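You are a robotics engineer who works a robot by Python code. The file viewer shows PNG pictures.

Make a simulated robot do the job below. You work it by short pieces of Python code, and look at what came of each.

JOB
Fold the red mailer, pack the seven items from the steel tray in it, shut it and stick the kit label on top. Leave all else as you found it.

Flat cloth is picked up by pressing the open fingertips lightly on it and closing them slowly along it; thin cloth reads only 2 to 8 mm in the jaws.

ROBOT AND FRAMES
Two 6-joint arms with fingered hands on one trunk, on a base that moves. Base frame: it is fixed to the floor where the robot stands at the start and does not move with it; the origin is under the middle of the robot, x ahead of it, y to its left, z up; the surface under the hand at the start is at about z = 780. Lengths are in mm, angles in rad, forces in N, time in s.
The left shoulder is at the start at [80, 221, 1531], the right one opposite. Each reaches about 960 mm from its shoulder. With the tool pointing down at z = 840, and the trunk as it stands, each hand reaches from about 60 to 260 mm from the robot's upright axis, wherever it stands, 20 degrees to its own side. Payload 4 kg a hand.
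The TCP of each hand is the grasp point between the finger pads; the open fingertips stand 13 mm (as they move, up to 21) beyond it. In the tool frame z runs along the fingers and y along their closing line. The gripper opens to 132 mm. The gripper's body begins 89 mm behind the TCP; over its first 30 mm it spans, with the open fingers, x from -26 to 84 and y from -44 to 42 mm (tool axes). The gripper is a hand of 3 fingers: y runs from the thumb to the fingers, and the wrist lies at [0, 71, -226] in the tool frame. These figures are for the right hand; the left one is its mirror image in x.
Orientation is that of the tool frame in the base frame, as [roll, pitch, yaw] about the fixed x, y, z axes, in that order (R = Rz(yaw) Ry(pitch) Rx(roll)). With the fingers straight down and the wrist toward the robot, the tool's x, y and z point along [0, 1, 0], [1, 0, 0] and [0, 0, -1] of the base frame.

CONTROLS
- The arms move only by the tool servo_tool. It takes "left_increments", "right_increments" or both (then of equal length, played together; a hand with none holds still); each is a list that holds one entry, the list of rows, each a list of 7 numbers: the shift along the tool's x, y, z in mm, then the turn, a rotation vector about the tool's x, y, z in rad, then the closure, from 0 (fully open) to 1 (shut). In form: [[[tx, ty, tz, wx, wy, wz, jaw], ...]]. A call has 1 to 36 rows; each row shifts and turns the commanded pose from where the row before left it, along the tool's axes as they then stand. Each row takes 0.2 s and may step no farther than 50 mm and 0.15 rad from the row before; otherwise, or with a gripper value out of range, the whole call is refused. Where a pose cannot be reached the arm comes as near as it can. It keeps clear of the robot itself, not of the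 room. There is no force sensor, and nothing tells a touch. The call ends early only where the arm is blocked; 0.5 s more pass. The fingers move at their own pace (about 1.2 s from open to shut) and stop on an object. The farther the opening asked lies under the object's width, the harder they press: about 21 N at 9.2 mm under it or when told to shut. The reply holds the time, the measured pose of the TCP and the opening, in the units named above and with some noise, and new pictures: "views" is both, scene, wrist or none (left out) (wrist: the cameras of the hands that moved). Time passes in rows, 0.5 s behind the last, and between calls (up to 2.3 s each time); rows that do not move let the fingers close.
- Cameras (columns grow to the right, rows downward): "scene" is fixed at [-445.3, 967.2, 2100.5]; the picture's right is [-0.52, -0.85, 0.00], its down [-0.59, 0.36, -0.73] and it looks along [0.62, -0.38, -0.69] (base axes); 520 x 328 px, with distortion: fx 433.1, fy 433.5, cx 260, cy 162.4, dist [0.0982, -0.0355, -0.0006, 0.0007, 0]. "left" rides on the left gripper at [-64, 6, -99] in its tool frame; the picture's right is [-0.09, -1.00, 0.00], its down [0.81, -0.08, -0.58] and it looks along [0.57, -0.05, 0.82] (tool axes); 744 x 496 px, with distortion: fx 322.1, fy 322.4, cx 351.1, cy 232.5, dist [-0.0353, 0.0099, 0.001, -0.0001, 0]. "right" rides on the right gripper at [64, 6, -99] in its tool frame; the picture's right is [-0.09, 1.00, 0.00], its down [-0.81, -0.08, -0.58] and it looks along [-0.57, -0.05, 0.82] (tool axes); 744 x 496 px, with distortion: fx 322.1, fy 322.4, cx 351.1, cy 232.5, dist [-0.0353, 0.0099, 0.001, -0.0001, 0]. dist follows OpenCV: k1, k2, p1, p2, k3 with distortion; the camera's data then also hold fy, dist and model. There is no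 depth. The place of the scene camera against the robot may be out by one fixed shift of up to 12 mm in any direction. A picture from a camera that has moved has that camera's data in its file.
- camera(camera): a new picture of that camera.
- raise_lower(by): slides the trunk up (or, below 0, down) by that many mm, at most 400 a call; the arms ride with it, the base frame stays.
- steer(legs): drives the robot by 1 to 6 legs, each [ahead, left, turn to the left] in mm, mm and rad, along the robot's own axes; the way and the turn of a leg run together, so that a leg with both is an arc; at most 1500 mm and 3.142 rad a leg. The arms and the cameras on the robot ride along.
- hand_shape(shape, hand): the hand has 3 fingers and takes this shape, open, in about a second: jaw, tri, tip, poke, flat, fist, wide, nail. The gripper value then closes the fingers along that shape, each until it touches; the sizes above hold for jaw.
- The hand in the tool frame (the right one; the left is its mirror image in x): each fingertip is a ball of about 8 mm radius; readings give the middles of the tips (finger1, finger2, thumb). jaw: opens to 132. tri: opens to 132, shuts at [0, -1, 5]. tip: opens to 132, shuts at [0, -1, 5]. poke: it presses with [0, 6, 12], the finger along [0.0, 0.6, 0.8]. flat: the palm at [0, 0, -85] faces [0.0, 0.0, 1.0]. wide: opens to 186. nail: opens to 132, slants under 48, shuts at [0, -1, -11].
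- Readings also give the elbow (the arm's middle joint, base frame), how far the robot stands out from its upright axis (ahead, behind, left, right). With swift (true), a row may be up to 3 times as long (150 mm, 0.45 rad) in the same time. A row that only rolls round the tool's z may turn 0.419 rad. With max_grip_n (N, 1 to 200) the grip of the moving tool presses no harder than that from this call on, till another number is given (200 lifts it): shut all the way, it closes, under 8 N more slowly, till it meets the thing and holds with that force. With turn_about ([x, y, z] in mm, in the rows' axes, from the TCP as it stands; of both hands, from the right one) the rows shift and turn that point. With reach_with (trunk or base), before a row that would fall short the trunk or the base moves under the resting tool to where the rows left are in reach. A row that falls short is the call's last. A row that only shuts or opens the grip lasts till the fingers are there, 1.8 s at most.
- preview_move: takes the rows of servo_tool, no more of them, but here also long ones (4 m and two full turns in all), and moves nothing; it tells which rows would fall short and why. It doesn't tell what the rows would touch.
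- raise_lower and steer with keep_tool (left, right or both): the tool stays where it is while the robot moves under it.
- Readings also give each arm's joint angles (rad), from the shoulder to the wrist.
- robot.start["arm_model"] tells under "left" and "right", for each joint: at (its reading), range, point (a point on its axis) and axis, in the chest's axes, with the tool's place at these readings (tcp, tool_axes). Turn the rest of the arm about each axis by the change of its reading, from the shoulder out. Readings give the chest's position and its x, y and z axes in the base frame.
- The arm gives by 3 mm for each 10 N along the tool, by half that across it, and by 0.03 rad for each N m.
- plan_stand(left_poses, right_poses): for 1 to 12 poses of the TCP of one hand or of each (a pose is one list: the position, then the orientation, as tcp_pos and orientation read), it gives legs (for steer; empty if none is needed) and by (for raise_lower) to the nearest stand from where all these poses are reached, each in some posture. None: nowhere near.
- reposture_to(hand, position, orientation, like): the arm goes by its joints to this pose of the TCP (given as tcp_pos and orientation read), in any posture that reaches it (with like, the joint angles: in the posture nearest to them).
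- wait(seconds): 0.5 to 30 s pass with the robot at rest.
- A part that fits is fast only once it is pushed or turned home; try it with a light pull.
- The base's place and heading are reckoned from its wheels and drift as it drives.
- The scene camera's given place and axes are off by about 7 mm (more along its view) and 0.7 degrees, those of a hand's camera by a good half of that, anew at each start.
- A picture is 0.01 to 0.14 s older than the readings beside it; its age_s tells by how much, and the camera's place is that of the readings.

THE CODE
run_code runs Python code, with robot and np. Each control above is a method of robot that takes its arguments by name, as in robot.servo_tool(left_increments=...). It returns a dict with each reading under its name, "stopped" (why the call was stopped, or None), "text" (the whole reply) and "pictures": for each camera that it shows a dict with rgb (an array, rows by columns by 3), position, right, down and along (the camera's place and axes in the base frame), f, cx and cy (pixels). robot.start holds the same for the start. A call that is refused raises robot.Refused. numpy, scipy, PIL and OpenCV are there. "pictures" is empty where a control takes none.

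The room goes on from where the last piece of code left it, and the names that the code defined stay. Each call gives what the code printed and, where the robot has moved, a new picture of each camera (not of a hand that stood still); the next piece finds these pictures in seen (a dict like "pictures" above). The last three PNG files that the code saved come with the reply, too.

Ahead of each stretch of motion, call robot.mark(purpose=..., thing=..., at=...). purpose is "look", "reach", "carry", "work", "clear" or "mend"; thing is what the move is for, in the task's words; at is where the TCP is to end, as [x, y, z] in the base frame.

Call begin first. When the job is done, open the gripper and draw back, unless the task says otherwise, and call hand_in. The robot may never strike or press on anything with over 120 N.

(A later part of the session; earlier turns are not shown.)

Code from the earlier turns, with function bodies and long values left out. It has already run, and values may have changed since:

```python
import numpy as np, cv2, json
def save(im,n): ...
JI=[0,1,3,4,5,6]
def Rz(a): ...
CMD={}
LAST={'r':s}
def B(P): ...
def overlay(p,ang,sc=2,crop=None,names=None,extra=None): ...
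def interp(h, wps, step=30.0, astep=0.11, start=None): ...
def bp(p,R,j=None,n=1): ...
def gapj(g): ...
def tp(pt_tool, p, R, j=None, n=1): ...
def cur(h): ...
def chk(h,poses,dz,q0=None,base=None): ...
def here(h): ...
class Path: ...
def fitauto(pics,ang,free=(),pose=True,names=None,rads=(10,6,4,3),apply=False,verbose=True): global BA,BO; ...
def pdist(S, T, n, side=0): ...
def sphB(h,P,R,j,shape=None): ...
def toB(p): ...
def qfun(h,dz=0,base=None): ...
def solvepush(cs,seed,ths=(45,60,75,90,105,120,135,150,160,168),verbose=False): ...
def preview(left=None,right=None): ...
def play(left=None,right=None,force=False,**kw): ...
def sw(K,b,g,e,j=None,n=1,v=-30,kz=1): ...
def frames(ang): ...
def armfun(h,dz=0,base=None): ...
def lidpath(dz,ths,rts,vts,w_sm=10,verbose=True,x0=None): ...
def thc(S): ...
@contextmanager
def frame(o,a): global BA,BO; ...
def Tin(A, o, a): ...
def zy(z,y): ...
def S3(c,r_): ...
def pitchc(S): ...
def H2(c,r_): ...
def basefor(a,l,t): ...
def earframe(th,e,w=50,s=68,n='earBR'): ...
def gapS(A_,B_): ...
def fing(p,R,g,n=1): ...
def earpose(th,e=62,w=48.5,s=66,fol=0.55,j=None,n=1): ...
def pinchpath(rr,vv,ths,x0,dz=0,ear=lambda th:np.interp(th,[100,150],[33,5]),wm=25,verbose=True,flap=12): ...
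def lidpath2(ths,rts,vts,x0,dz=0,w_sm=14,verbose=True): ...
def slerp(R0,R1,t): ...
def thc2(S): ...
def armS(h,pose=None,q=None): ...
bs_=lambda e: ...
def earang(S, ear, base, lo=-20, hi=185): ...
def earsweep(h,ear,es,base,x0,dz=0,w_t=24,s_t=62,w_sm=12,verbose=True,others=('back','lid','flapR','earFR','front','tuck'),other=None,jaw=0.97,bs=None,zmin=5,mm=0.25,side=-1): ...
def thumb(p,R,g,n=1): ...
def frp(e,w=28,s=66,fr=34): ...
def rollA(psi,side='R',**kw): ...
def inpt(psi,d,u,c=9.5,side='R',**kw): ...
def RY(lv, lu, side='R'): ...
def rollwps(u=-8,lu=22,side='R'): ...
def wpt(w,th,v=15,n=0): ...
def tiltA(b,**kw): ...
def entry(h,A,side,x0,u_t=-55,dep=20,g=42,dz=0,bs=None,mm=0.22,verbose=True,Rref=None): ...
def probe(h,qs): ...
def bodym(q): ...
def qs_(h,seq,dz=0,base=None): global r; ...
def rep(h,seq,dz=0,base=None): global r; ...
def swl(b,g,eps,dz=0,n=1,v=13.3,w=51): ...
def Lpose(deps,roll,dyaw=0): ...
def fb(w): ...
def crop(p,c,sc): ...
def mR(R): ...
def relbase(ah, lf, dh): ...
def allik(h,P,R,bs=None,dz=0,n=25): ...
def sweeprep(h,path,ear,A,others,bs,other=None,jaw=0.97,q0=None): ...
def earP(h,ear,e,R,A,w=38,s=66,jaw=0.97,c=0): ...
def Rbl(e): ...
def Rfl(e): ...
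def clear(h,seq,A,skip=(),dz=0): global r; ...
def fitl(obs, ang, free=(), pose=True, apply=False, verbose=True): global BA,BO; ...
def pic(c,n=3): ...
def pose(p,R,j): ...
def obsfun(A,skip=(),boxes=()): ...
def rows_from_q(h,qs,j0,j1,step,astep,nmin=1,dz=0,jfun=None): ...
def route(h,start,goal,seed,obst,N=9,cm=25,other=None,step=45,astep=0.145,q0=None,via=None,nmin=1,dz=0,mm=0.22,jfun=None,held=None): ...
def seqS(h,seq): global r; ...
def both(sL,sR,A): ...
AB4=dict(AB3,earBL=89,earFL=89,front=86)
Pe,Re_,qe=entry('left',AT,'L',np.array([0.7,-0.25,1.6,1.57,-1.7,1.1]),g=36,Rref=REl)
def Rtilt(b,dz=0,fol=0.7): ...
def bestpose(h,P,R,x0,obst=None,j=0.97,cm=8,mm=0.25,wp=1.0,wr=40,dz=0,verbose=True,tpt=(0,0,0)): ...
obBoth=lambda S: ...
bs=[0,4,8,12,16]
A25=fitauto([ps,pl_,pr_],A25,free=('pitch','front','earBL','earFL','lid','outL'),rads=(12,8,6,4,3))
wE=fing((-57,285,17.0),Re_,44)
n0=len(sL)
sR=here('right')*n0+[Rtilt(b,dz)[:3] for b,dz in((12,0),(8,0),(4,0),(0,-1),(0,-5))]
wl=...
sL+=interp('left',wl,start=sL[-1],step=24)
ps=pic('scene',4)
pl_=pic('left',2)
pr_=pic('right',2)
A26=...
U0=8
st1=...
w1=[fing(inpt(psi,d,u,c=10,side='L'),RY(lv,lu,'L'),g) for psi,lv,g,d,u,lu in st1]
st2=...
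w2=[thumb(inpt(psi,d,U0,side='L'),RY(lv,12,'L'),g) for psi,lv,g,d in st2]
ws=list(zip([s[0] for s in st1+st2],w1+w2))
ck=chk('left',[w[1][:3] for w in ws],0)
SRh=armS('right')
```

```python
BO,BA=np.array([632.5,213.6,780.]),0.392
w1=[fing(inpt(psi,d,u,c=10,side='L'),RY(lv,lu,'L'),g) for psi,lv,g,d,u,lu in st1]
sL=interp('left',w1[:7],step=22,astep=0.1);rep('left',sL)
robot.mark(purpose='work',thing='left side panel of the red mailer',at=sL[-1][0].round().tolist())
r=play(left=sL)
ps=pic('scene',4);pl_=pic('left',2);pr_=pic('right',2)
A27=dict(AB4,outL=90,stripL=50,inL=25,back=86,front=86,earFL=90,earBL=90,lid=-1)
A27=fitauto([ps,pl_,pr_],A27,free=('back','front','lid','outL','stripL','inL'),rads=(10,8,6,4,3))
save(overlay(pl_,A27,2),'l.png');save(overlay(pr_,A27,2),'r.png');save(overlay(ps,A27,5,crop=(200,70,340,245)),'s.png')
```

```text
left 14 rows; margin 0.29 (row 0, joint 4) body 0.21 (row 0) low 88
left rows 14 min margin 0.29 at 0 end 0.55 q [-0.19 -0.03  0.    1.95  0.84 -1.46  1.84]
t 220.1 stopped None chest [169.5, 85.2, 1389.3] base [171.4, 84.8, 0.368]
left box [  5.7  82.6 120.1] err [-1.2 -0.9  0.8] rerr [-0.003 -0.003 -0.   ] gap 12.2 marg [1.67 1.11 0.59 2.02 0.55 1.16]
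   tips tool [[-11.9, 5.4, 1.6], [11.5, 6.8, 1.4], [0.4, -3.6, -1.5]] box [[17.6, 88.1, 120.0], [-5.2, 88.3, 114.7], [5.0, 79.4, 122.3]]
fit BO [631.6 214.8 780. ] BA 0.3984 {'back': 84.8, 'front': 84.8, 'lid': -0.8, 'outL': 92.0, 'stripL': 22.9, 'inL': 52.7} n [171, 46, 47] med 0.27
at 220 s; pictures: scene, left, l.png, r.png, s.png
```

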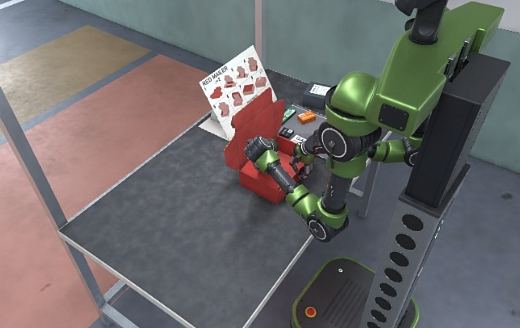

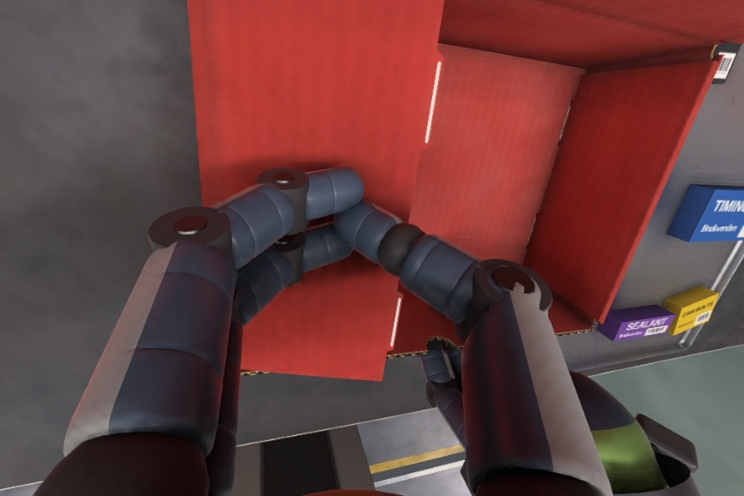

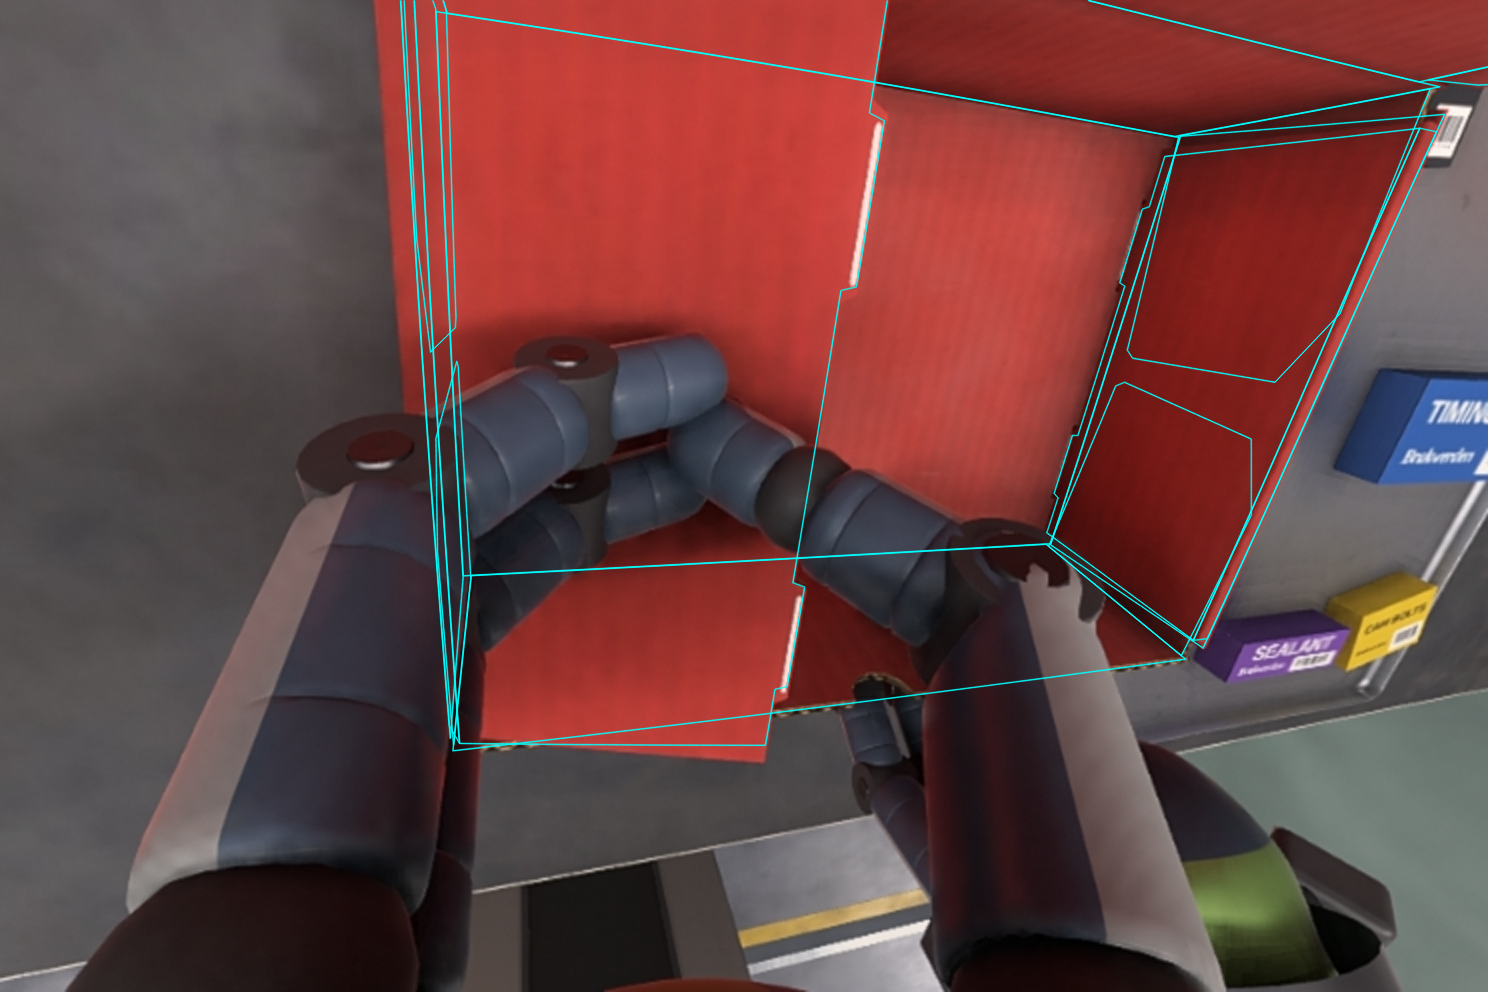

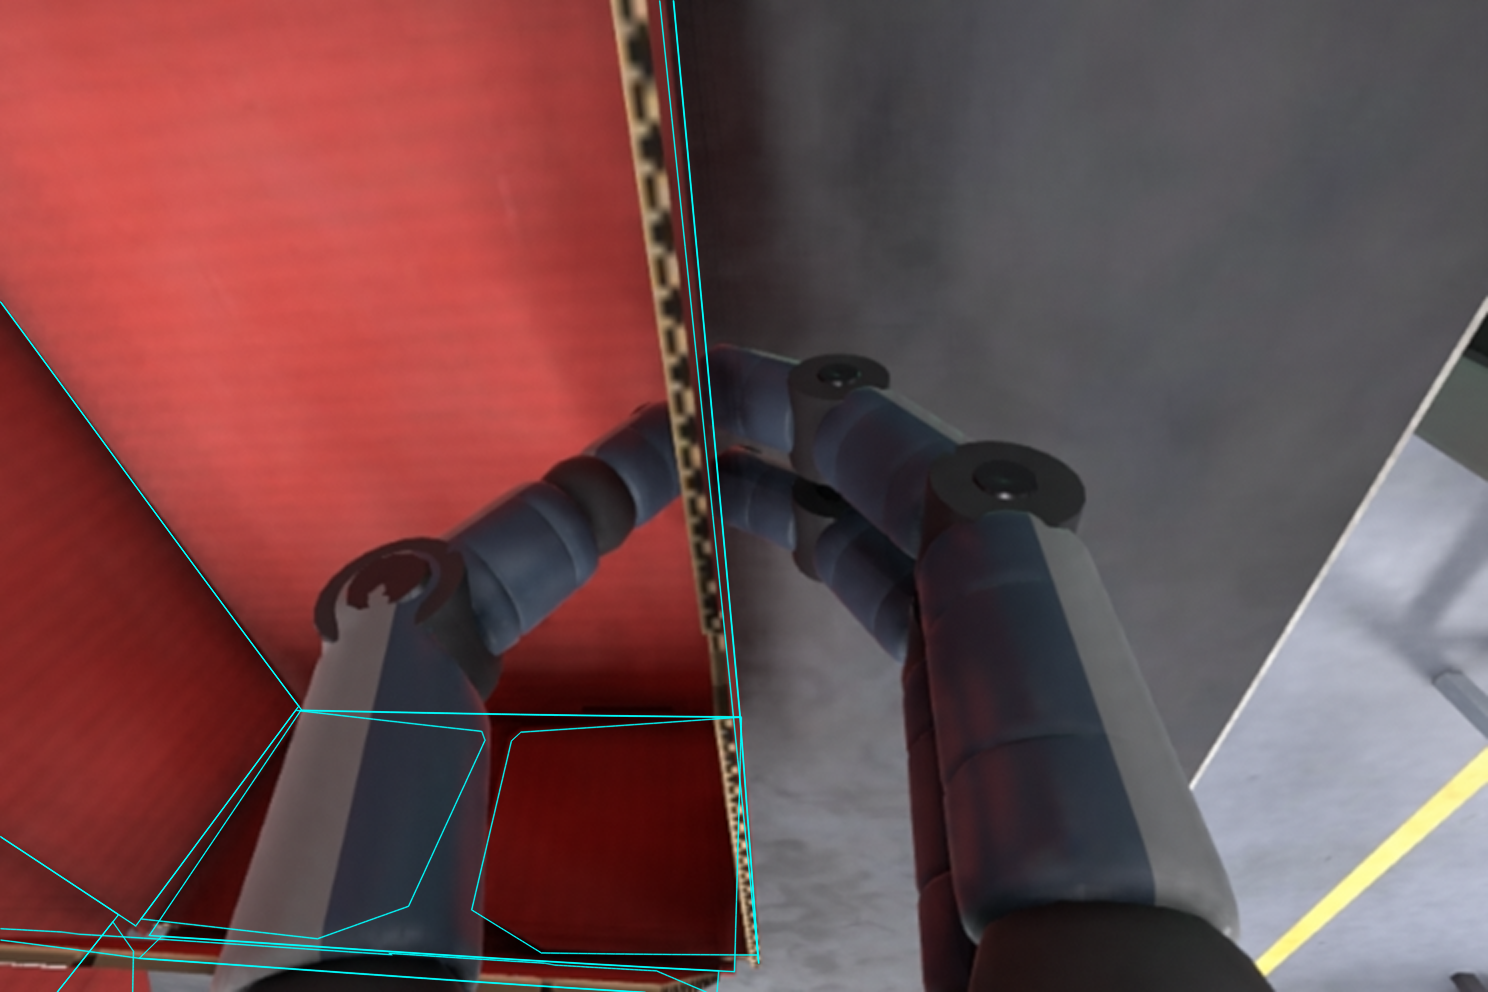

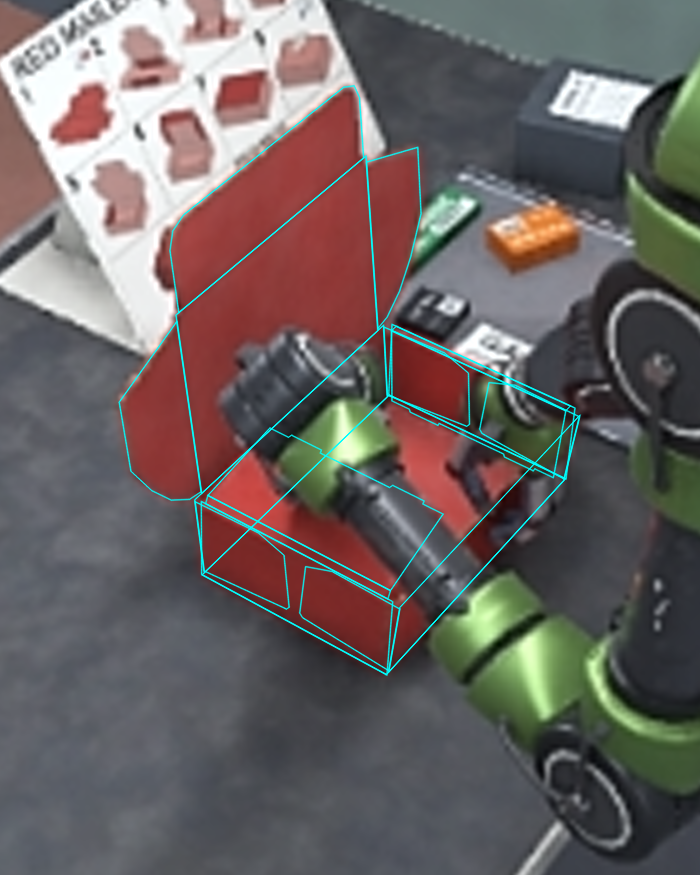

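```python
BO,BA=np.array([632.0,214.4,780.]),0.395
w1=[fing(inpt(178,47,8,c=11,side='L'),RY(3,12,'L'),4,2)]
w2=[thumb(inpt(psi,d,U0,c=11,side='L'),RY(lv,12,'L'),g,n) for (psi,lv,g,d),n in zip([(183,-9,8,65),(184,-11,38,65),(186,-10,69,65),(196,2,68,65),(210,4,61,65)],(2,2,3,3,2))]
sL=interp('left',w1+w2,step=12,astep=0.08);rep('left',sL)
sR=here('right')*8+interp('right',[(CMD['right'][0]+Rz(BA)@np.array([2.5,0,1.5]),CMD['right'][1],1.0,4)])
robot.mark(purpose='work',thing='left inner wall of the red mailer',at=sL[-1][0].round().tolist())
r=play(left=sL,right=sR)
ps=pic('scene',4);pl_=pic('left',2);pr_=pic('right',2)
A28=dict(A27,outL=90,stripL=75,inL=45,back=89,front=88)
A28=fitauto([ps,pl_,pr_],A28,free=('back','front','lid','inL'),rads=(10,8,6,4,3))
save(overlay(pl_,A28,2),'l.png');save(overlay(pr_,A28,2),'r.png')
```

```text
left 16 rows; margin 0.41 (row 10, joint 4) body 1.06 (row 15) low 40
left rows 16 min margin 0.41 at 10 end 0.56 q [-0.2  -0.04  0.    1.86  0.7  -1.44  1.77]
right rows 12 min margin 0.48 at 11 end 0.48 q [-0.58 -0.29  0.    2.04 -0.41 -1.12 -2.53]
t 224.1 stopped None chest [169.0, 85.1, 1389.3] base [171.4, 84.8, 0.368]
left box [  6.5 109.6  67.2] err [-0.7 -0.8  0.7] rerr [-0.007 -0.003 -0.003] gap 68.4 marg [1.67 1.1  0.69 2.15 0.56 1.22]
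   tips tool [[-12.2, 40.2, 4.9], [12.0, 40.3, 4.8], [0.2, -45.7, 4.2]] box [[19.5, 149.4, 61.8], [-4.2, 149.2, 56.9], [7.0, 63.7, 66.6]]
right box [-93.9 -17.8  47.6] err [-0.9  2.1  4.6] rerr [ 0.004 -0.005  0.001] gap 2.6 marg [1.27 0.85 0.5  2.44 0.88 0.48]
   tips tool [[11.8, 6.1, 3.3], [-11.8, 6.9, 3.8], [-0.1, -8.7, 3.2]] box [[-99.8, -29.6, 43.9], [-100.6, -6.0, 43.4], [-85.0, -17.7, 44.9]]
fit BO [630.9 214.1 780. ] BA 0.3998 {'back': 83.7, 'front': 88.2, 'lid': 0.6, 'inL': 42.1} n [168, 37, 34] med 0.28
at 224 s; pictures: scene, left, l.png, r.png
```

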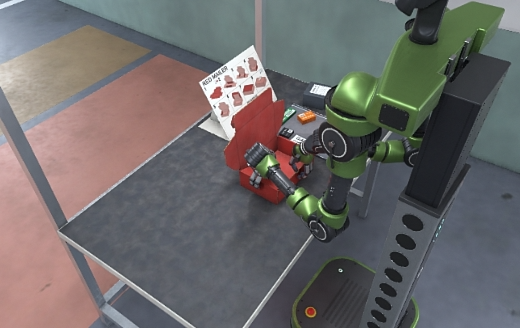

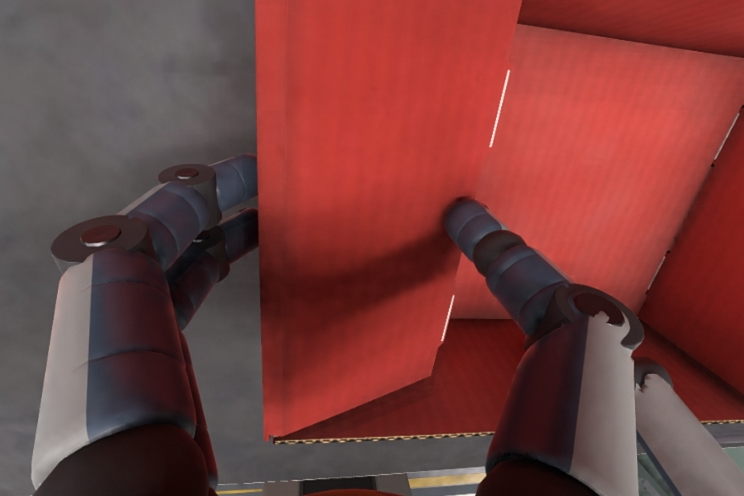

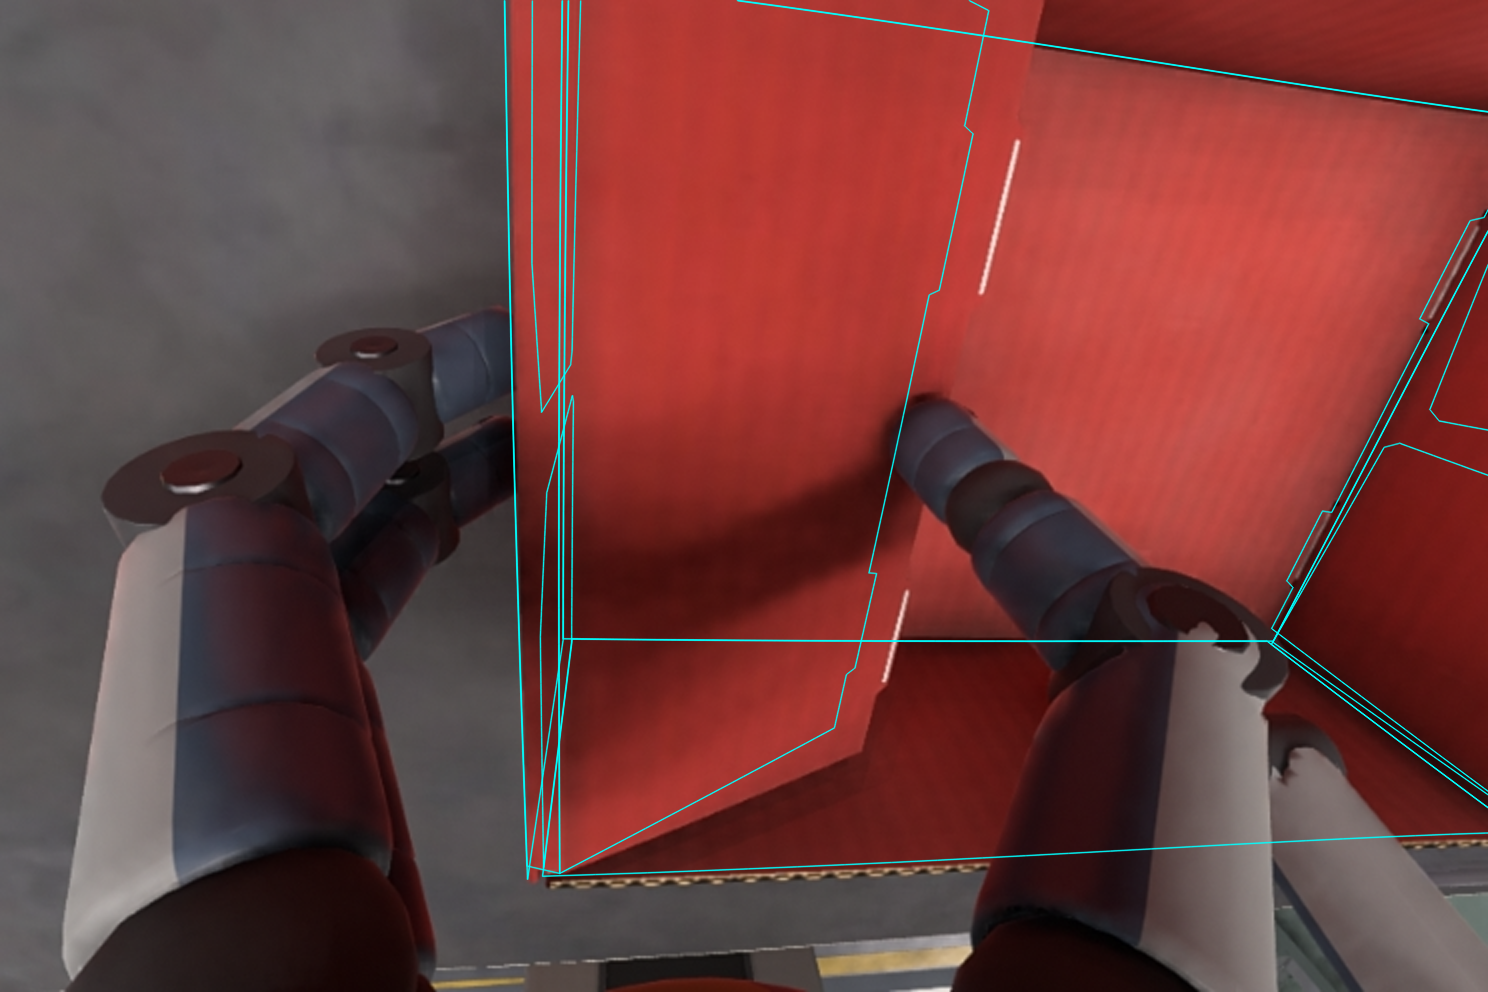

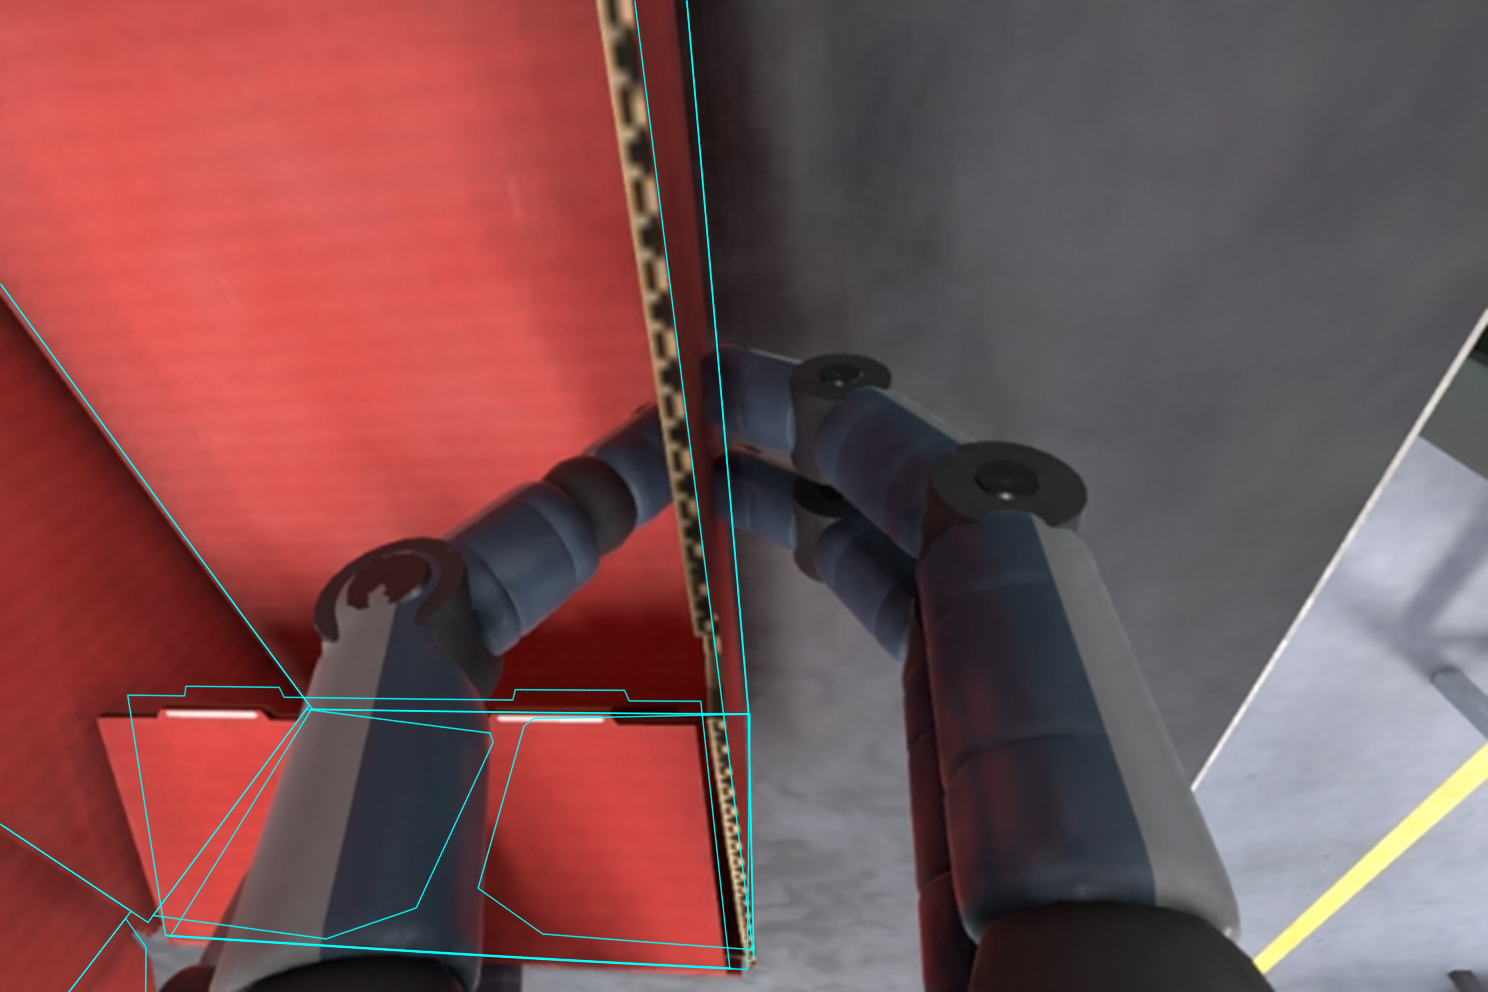

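```python
plan=[(212,4,54,62,2),(228,3,45,62,3),(246,1,30,61,3),(259,0,18,60,3),(270,0,4,59,2)]
wps=[thumb(inpt(psi,d,U0,c=10,side='L'),RY(lv,12,'L'),g,n) for (psi,lv,g,d,n) in plan]
wps[-1]=bp(B(wps[-1][0])*[1,0,1]+[0,135.7,0],RY(0,12,'L'),gapj(2),2)
wps.append((wps[-1][0],wps[-1][1],1.0,3))
for w in wps: print(B(w[0]).round(1),fb(w))
sL=interp('left',wps,step=12,astep=0.08)
# let the jaw command lead by one row
sL=[(p[0],p[1],sL[min(i+1,len(sL)-1)][2]) for i,p in enumerate(sL)];rep('left',sL)
robot.mark(purpose='work',thing='left inner wall of the red mailer',at=sL[-1][0].round().tolist())
r=play(left=sL)
pl_=pic('left',2);pr_=pic('right',4)
save(crop(pl_,(0,0,744,496),2),'l.png');save(crop(pr_,(100,300,420,496),4),'r.png')
```

```text
[  7.2 110.7  65.2] [[-3.5, 145.1, 55.4], [19.9, 145.5, 60.4], [8.0, 75.1, 63.8]]
[  7.2 114.7  50.1] [[-3.5, 144.8, 41.1], [19.9, 145.1, 46.1], [8.0, 83.6, 47.8]]
[  7.2 121.8  37.9] [[-3.5, 144.6, 30.1], [19.9, 144.7, 35.1], [8.0, 98.2, 34.4]]
[  7.2 128.3  32.1] [[-3.5, 145.3, 24.8], [19.9, 145.3, 29.7], [8.0, 110.8, 28.2]]
[  7.2 135.7  29.4] [[-3.5, 144.7, 22.0], [19.9, 144.7, 27.0], [8.0, 126.2, 25.5]]
[  7.2 135.7  29.4] [[-3.5, 143.7, 22.0], [19.9, 143.7, 27.0], [8.0, 127.2, 25.5]]
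left 16 rows; margin 0.56 (row 0, joint 4) body 1.05 (row 12) low 13
left rows 16 min margin 0.56 at 0 end 0.60 q [-0.17 -0.05  0.    1.78  0.65 -1.41  1.69]
t 227.7 stopped None chest [168.9, 83.7, 1389.6] base [171.4, 84.7, 0.368]
left box [  7.8 131.7  42.7] err [ 0.6 -4.  13.3] rerr [-0.008 -0.019 -0.004] gap 28.1 marg [1.69 1.09 0.74 2.2  0.59 1.3 ]
   tips tool [[-12.6, 15.5, 3.1], [11.8, 14.9, 2.9], [-0.2, -18.6, 0.1]] box [[20.8, 147.2, 42.2], [-3.0, 146.6, 37.0], [7.9, 113.1, 42.9]]
at 228 s; pictures: scene, left, l.png, r.png
```

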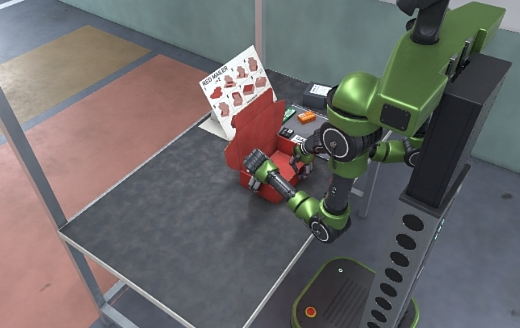

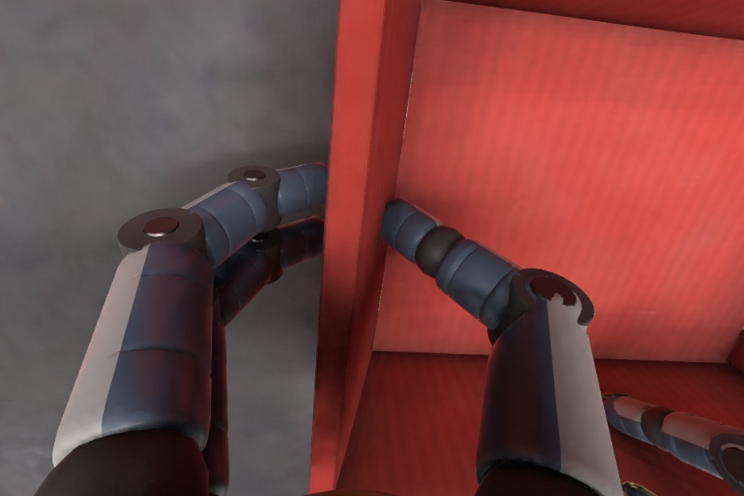

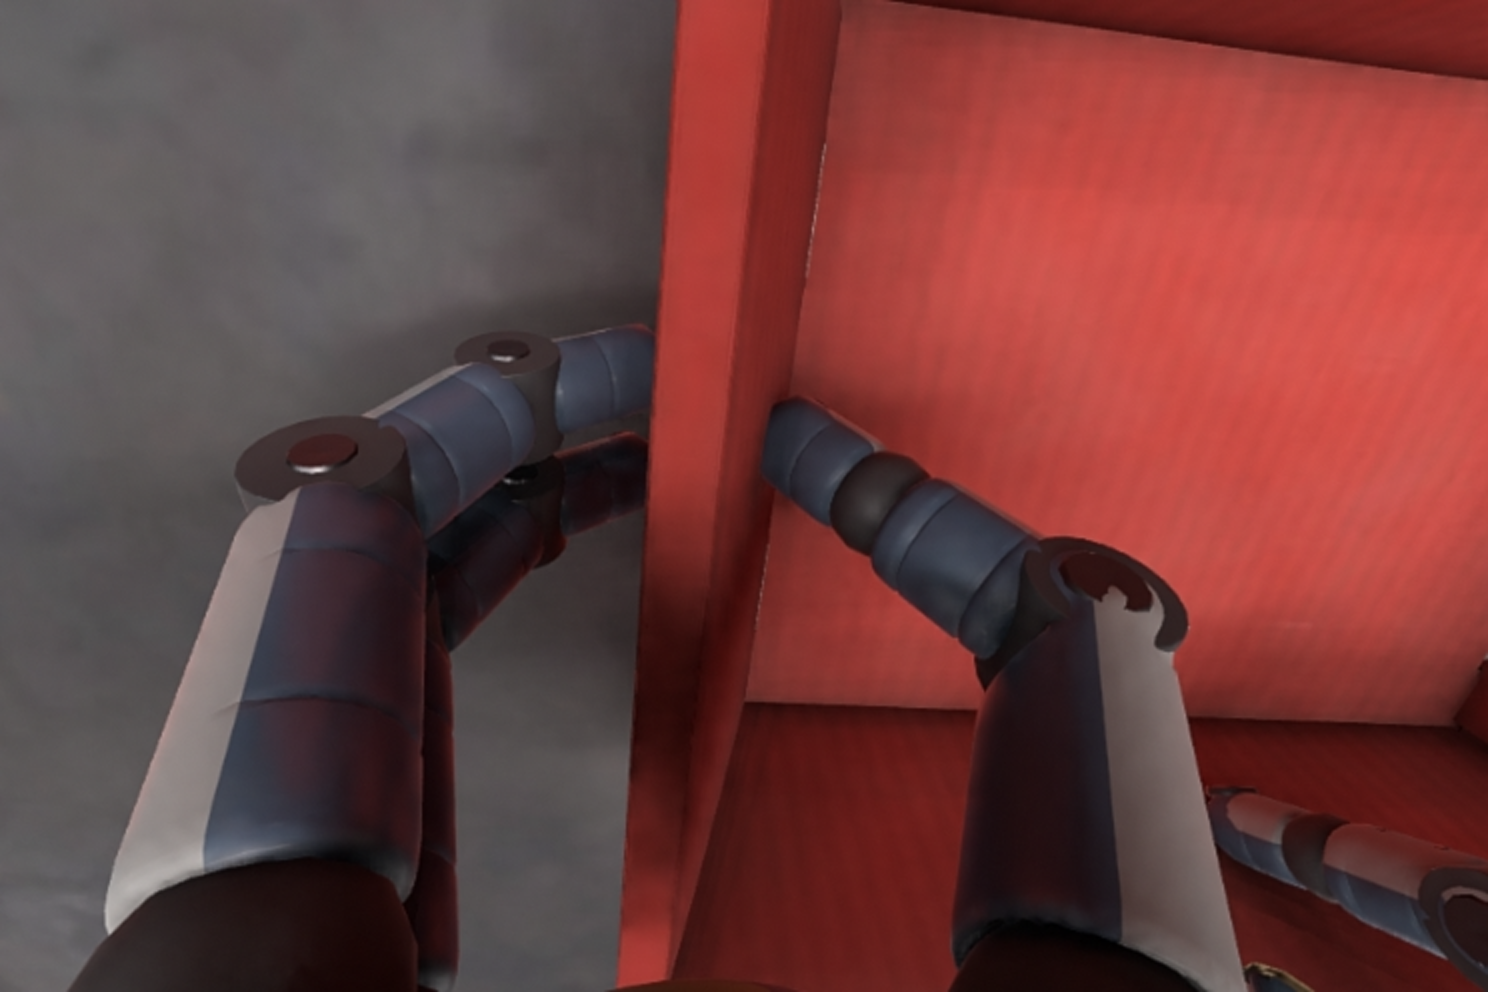

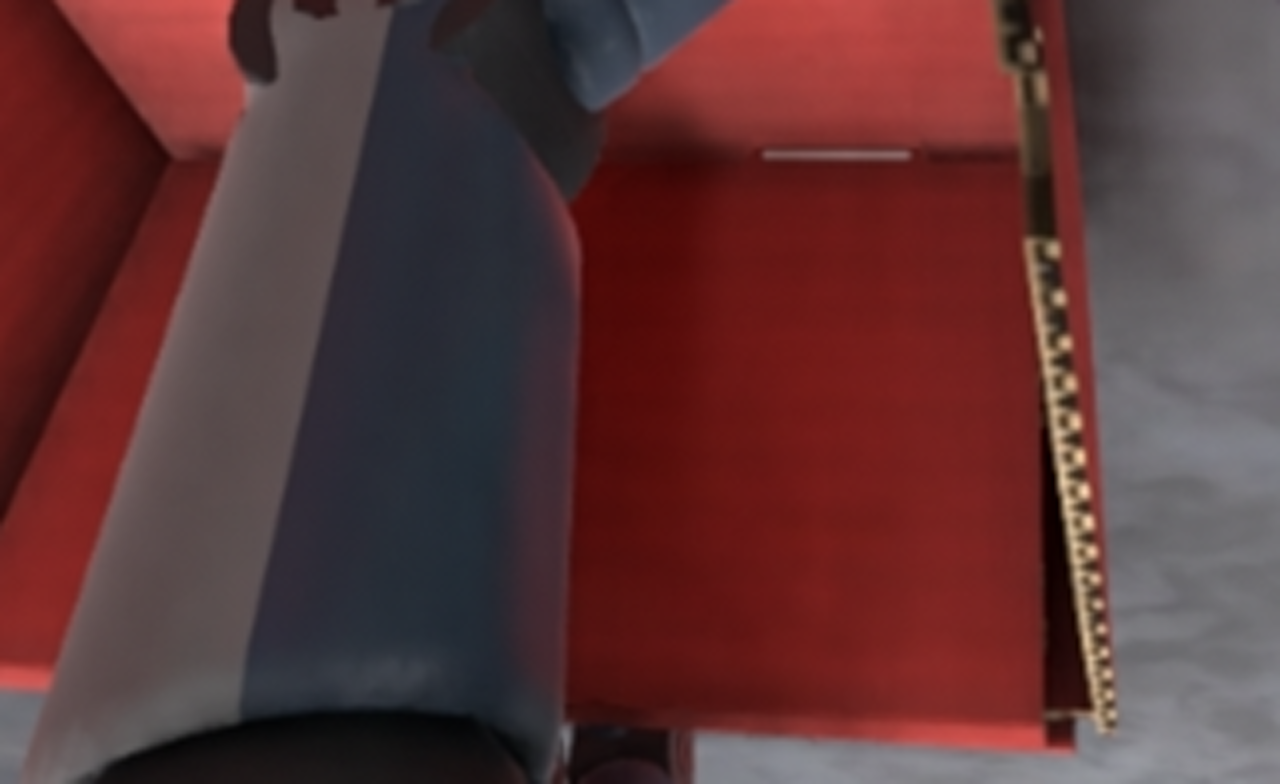

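```python
PL,RL=cur('left')[:2]
sL=interp('left',[bp(PL+[0,-1,13],RL,1.0,2),bp(PL+[0,0,13],RL,1.0,4)])
robot.mark(purpose='work',thing='left inner wall of the red mailer',at=sL[-1][0].round().tolist())
r=play(left=sL)
pl_=pic('left',2);pr_=pic('right',4)
save(crop(pl_,(0,0,744,496),2),'l.png');save(crop(pr_,(100,300,420,496),4),'r.png')
```

```text
left rows 6 min margin 0.57 at 5 end 0.57 q [-0.17 -0.05  0.    1.81  0.65 -1.44  1.71]
t 229.2 stopped None chest [169.4, 86.0, 1389.5] base [171.3, 84.9, 0.368]
left box [  8.3 132.7  44.6] err [ 1.1 -3.   2.2] rerr [-0.009 -0.01  -0.005] gap 26.5 marg [1.69 1.09 0.73 2.2  0.57 1.29]
   tips tool [[-12.2, 14.1, 3.1], [12.5, 14.2, 2.8], [0.1, -19.1, 1.1]] box [[21.0, 146.8, 44.0], [-3.2, 146.9, 39.0], [8.4, 113.6, 43.7]]
at 229 s; pictures: scene, l.png, r.png
```

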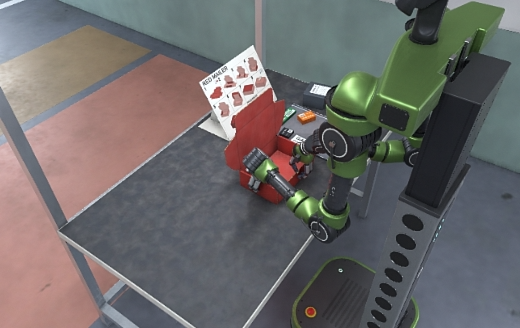

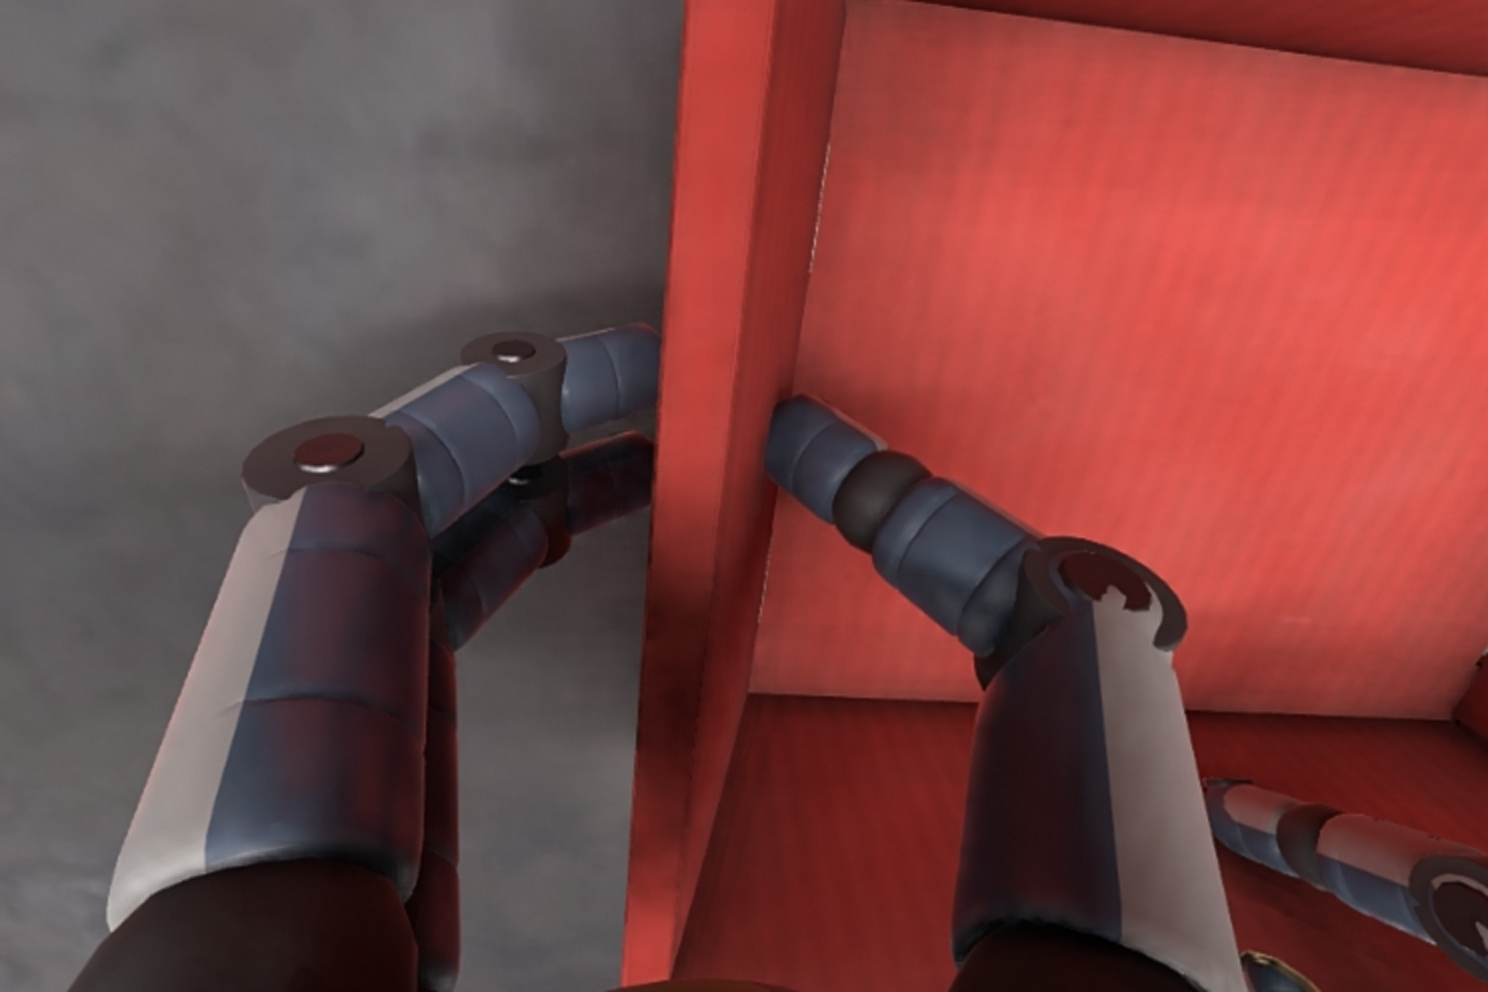

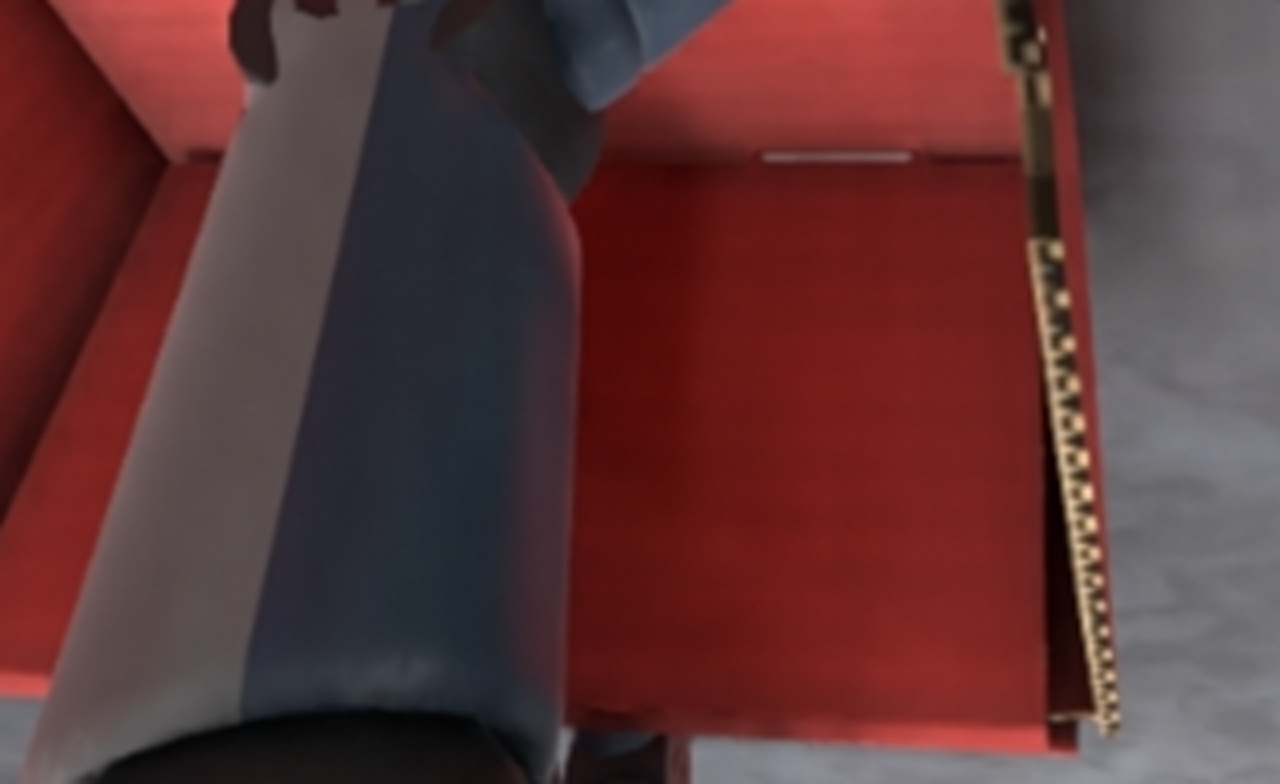

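```python
PL,RL=cur('left')[:2];pf=np.array([0,6,3.]);Pf=PL+RL@pf+[0,-2,1.5]
sL=interp('left',[tp(pf,Pf,RY(12,12,'L'),1.0,3),tp(pf,Pf,RY(12,12,'L'),1.0,3)]);rep('left',sL)
robot.mark(purpose='work',thing='left inner wall of the red mailer',at=sL[-1][0].round().tolist())
r=play(left=sL)
pl_=pic('left',2);pr_=pic('right',4)
save(crop(pl_,(0,0,744,496),2),'l.png');save(crop(pr_,(100,300,420,496),4),'r.png')
```

```text
left 6 rows; margin 0.57 (row 2, joint 4) body 1.03 (row 2) low 27
left rows 6 min margin 0.57 at 2 end 0.57 q [-0.05 -0.07  0.    1.78  0.89 -1.44  1.6 ]
t 230.5 stopped None chest [170.7, 86.3, 1389.0] base [171.3, 84.9, 0.368]
left box [  8.4 134.8  45.5] err [1.3 0.4 0.4] rerr [ 0.007 -0.004 -0.005] gap 24.3 marg [1.81 1.07 0.76 1.98 0.57 1.4 ]
   tips tool [[-12.6, 13.3, 3.5], [12.5, 14.2, 2.8], [0.6, -18.4, 1.9]] box [[21.6, 147.6, 42.1], [-3.1, 147.7, 37.3], [8.1, 116.4, 47.3]]
at 231 s; pictures: scene, left, l.png, r.png
```

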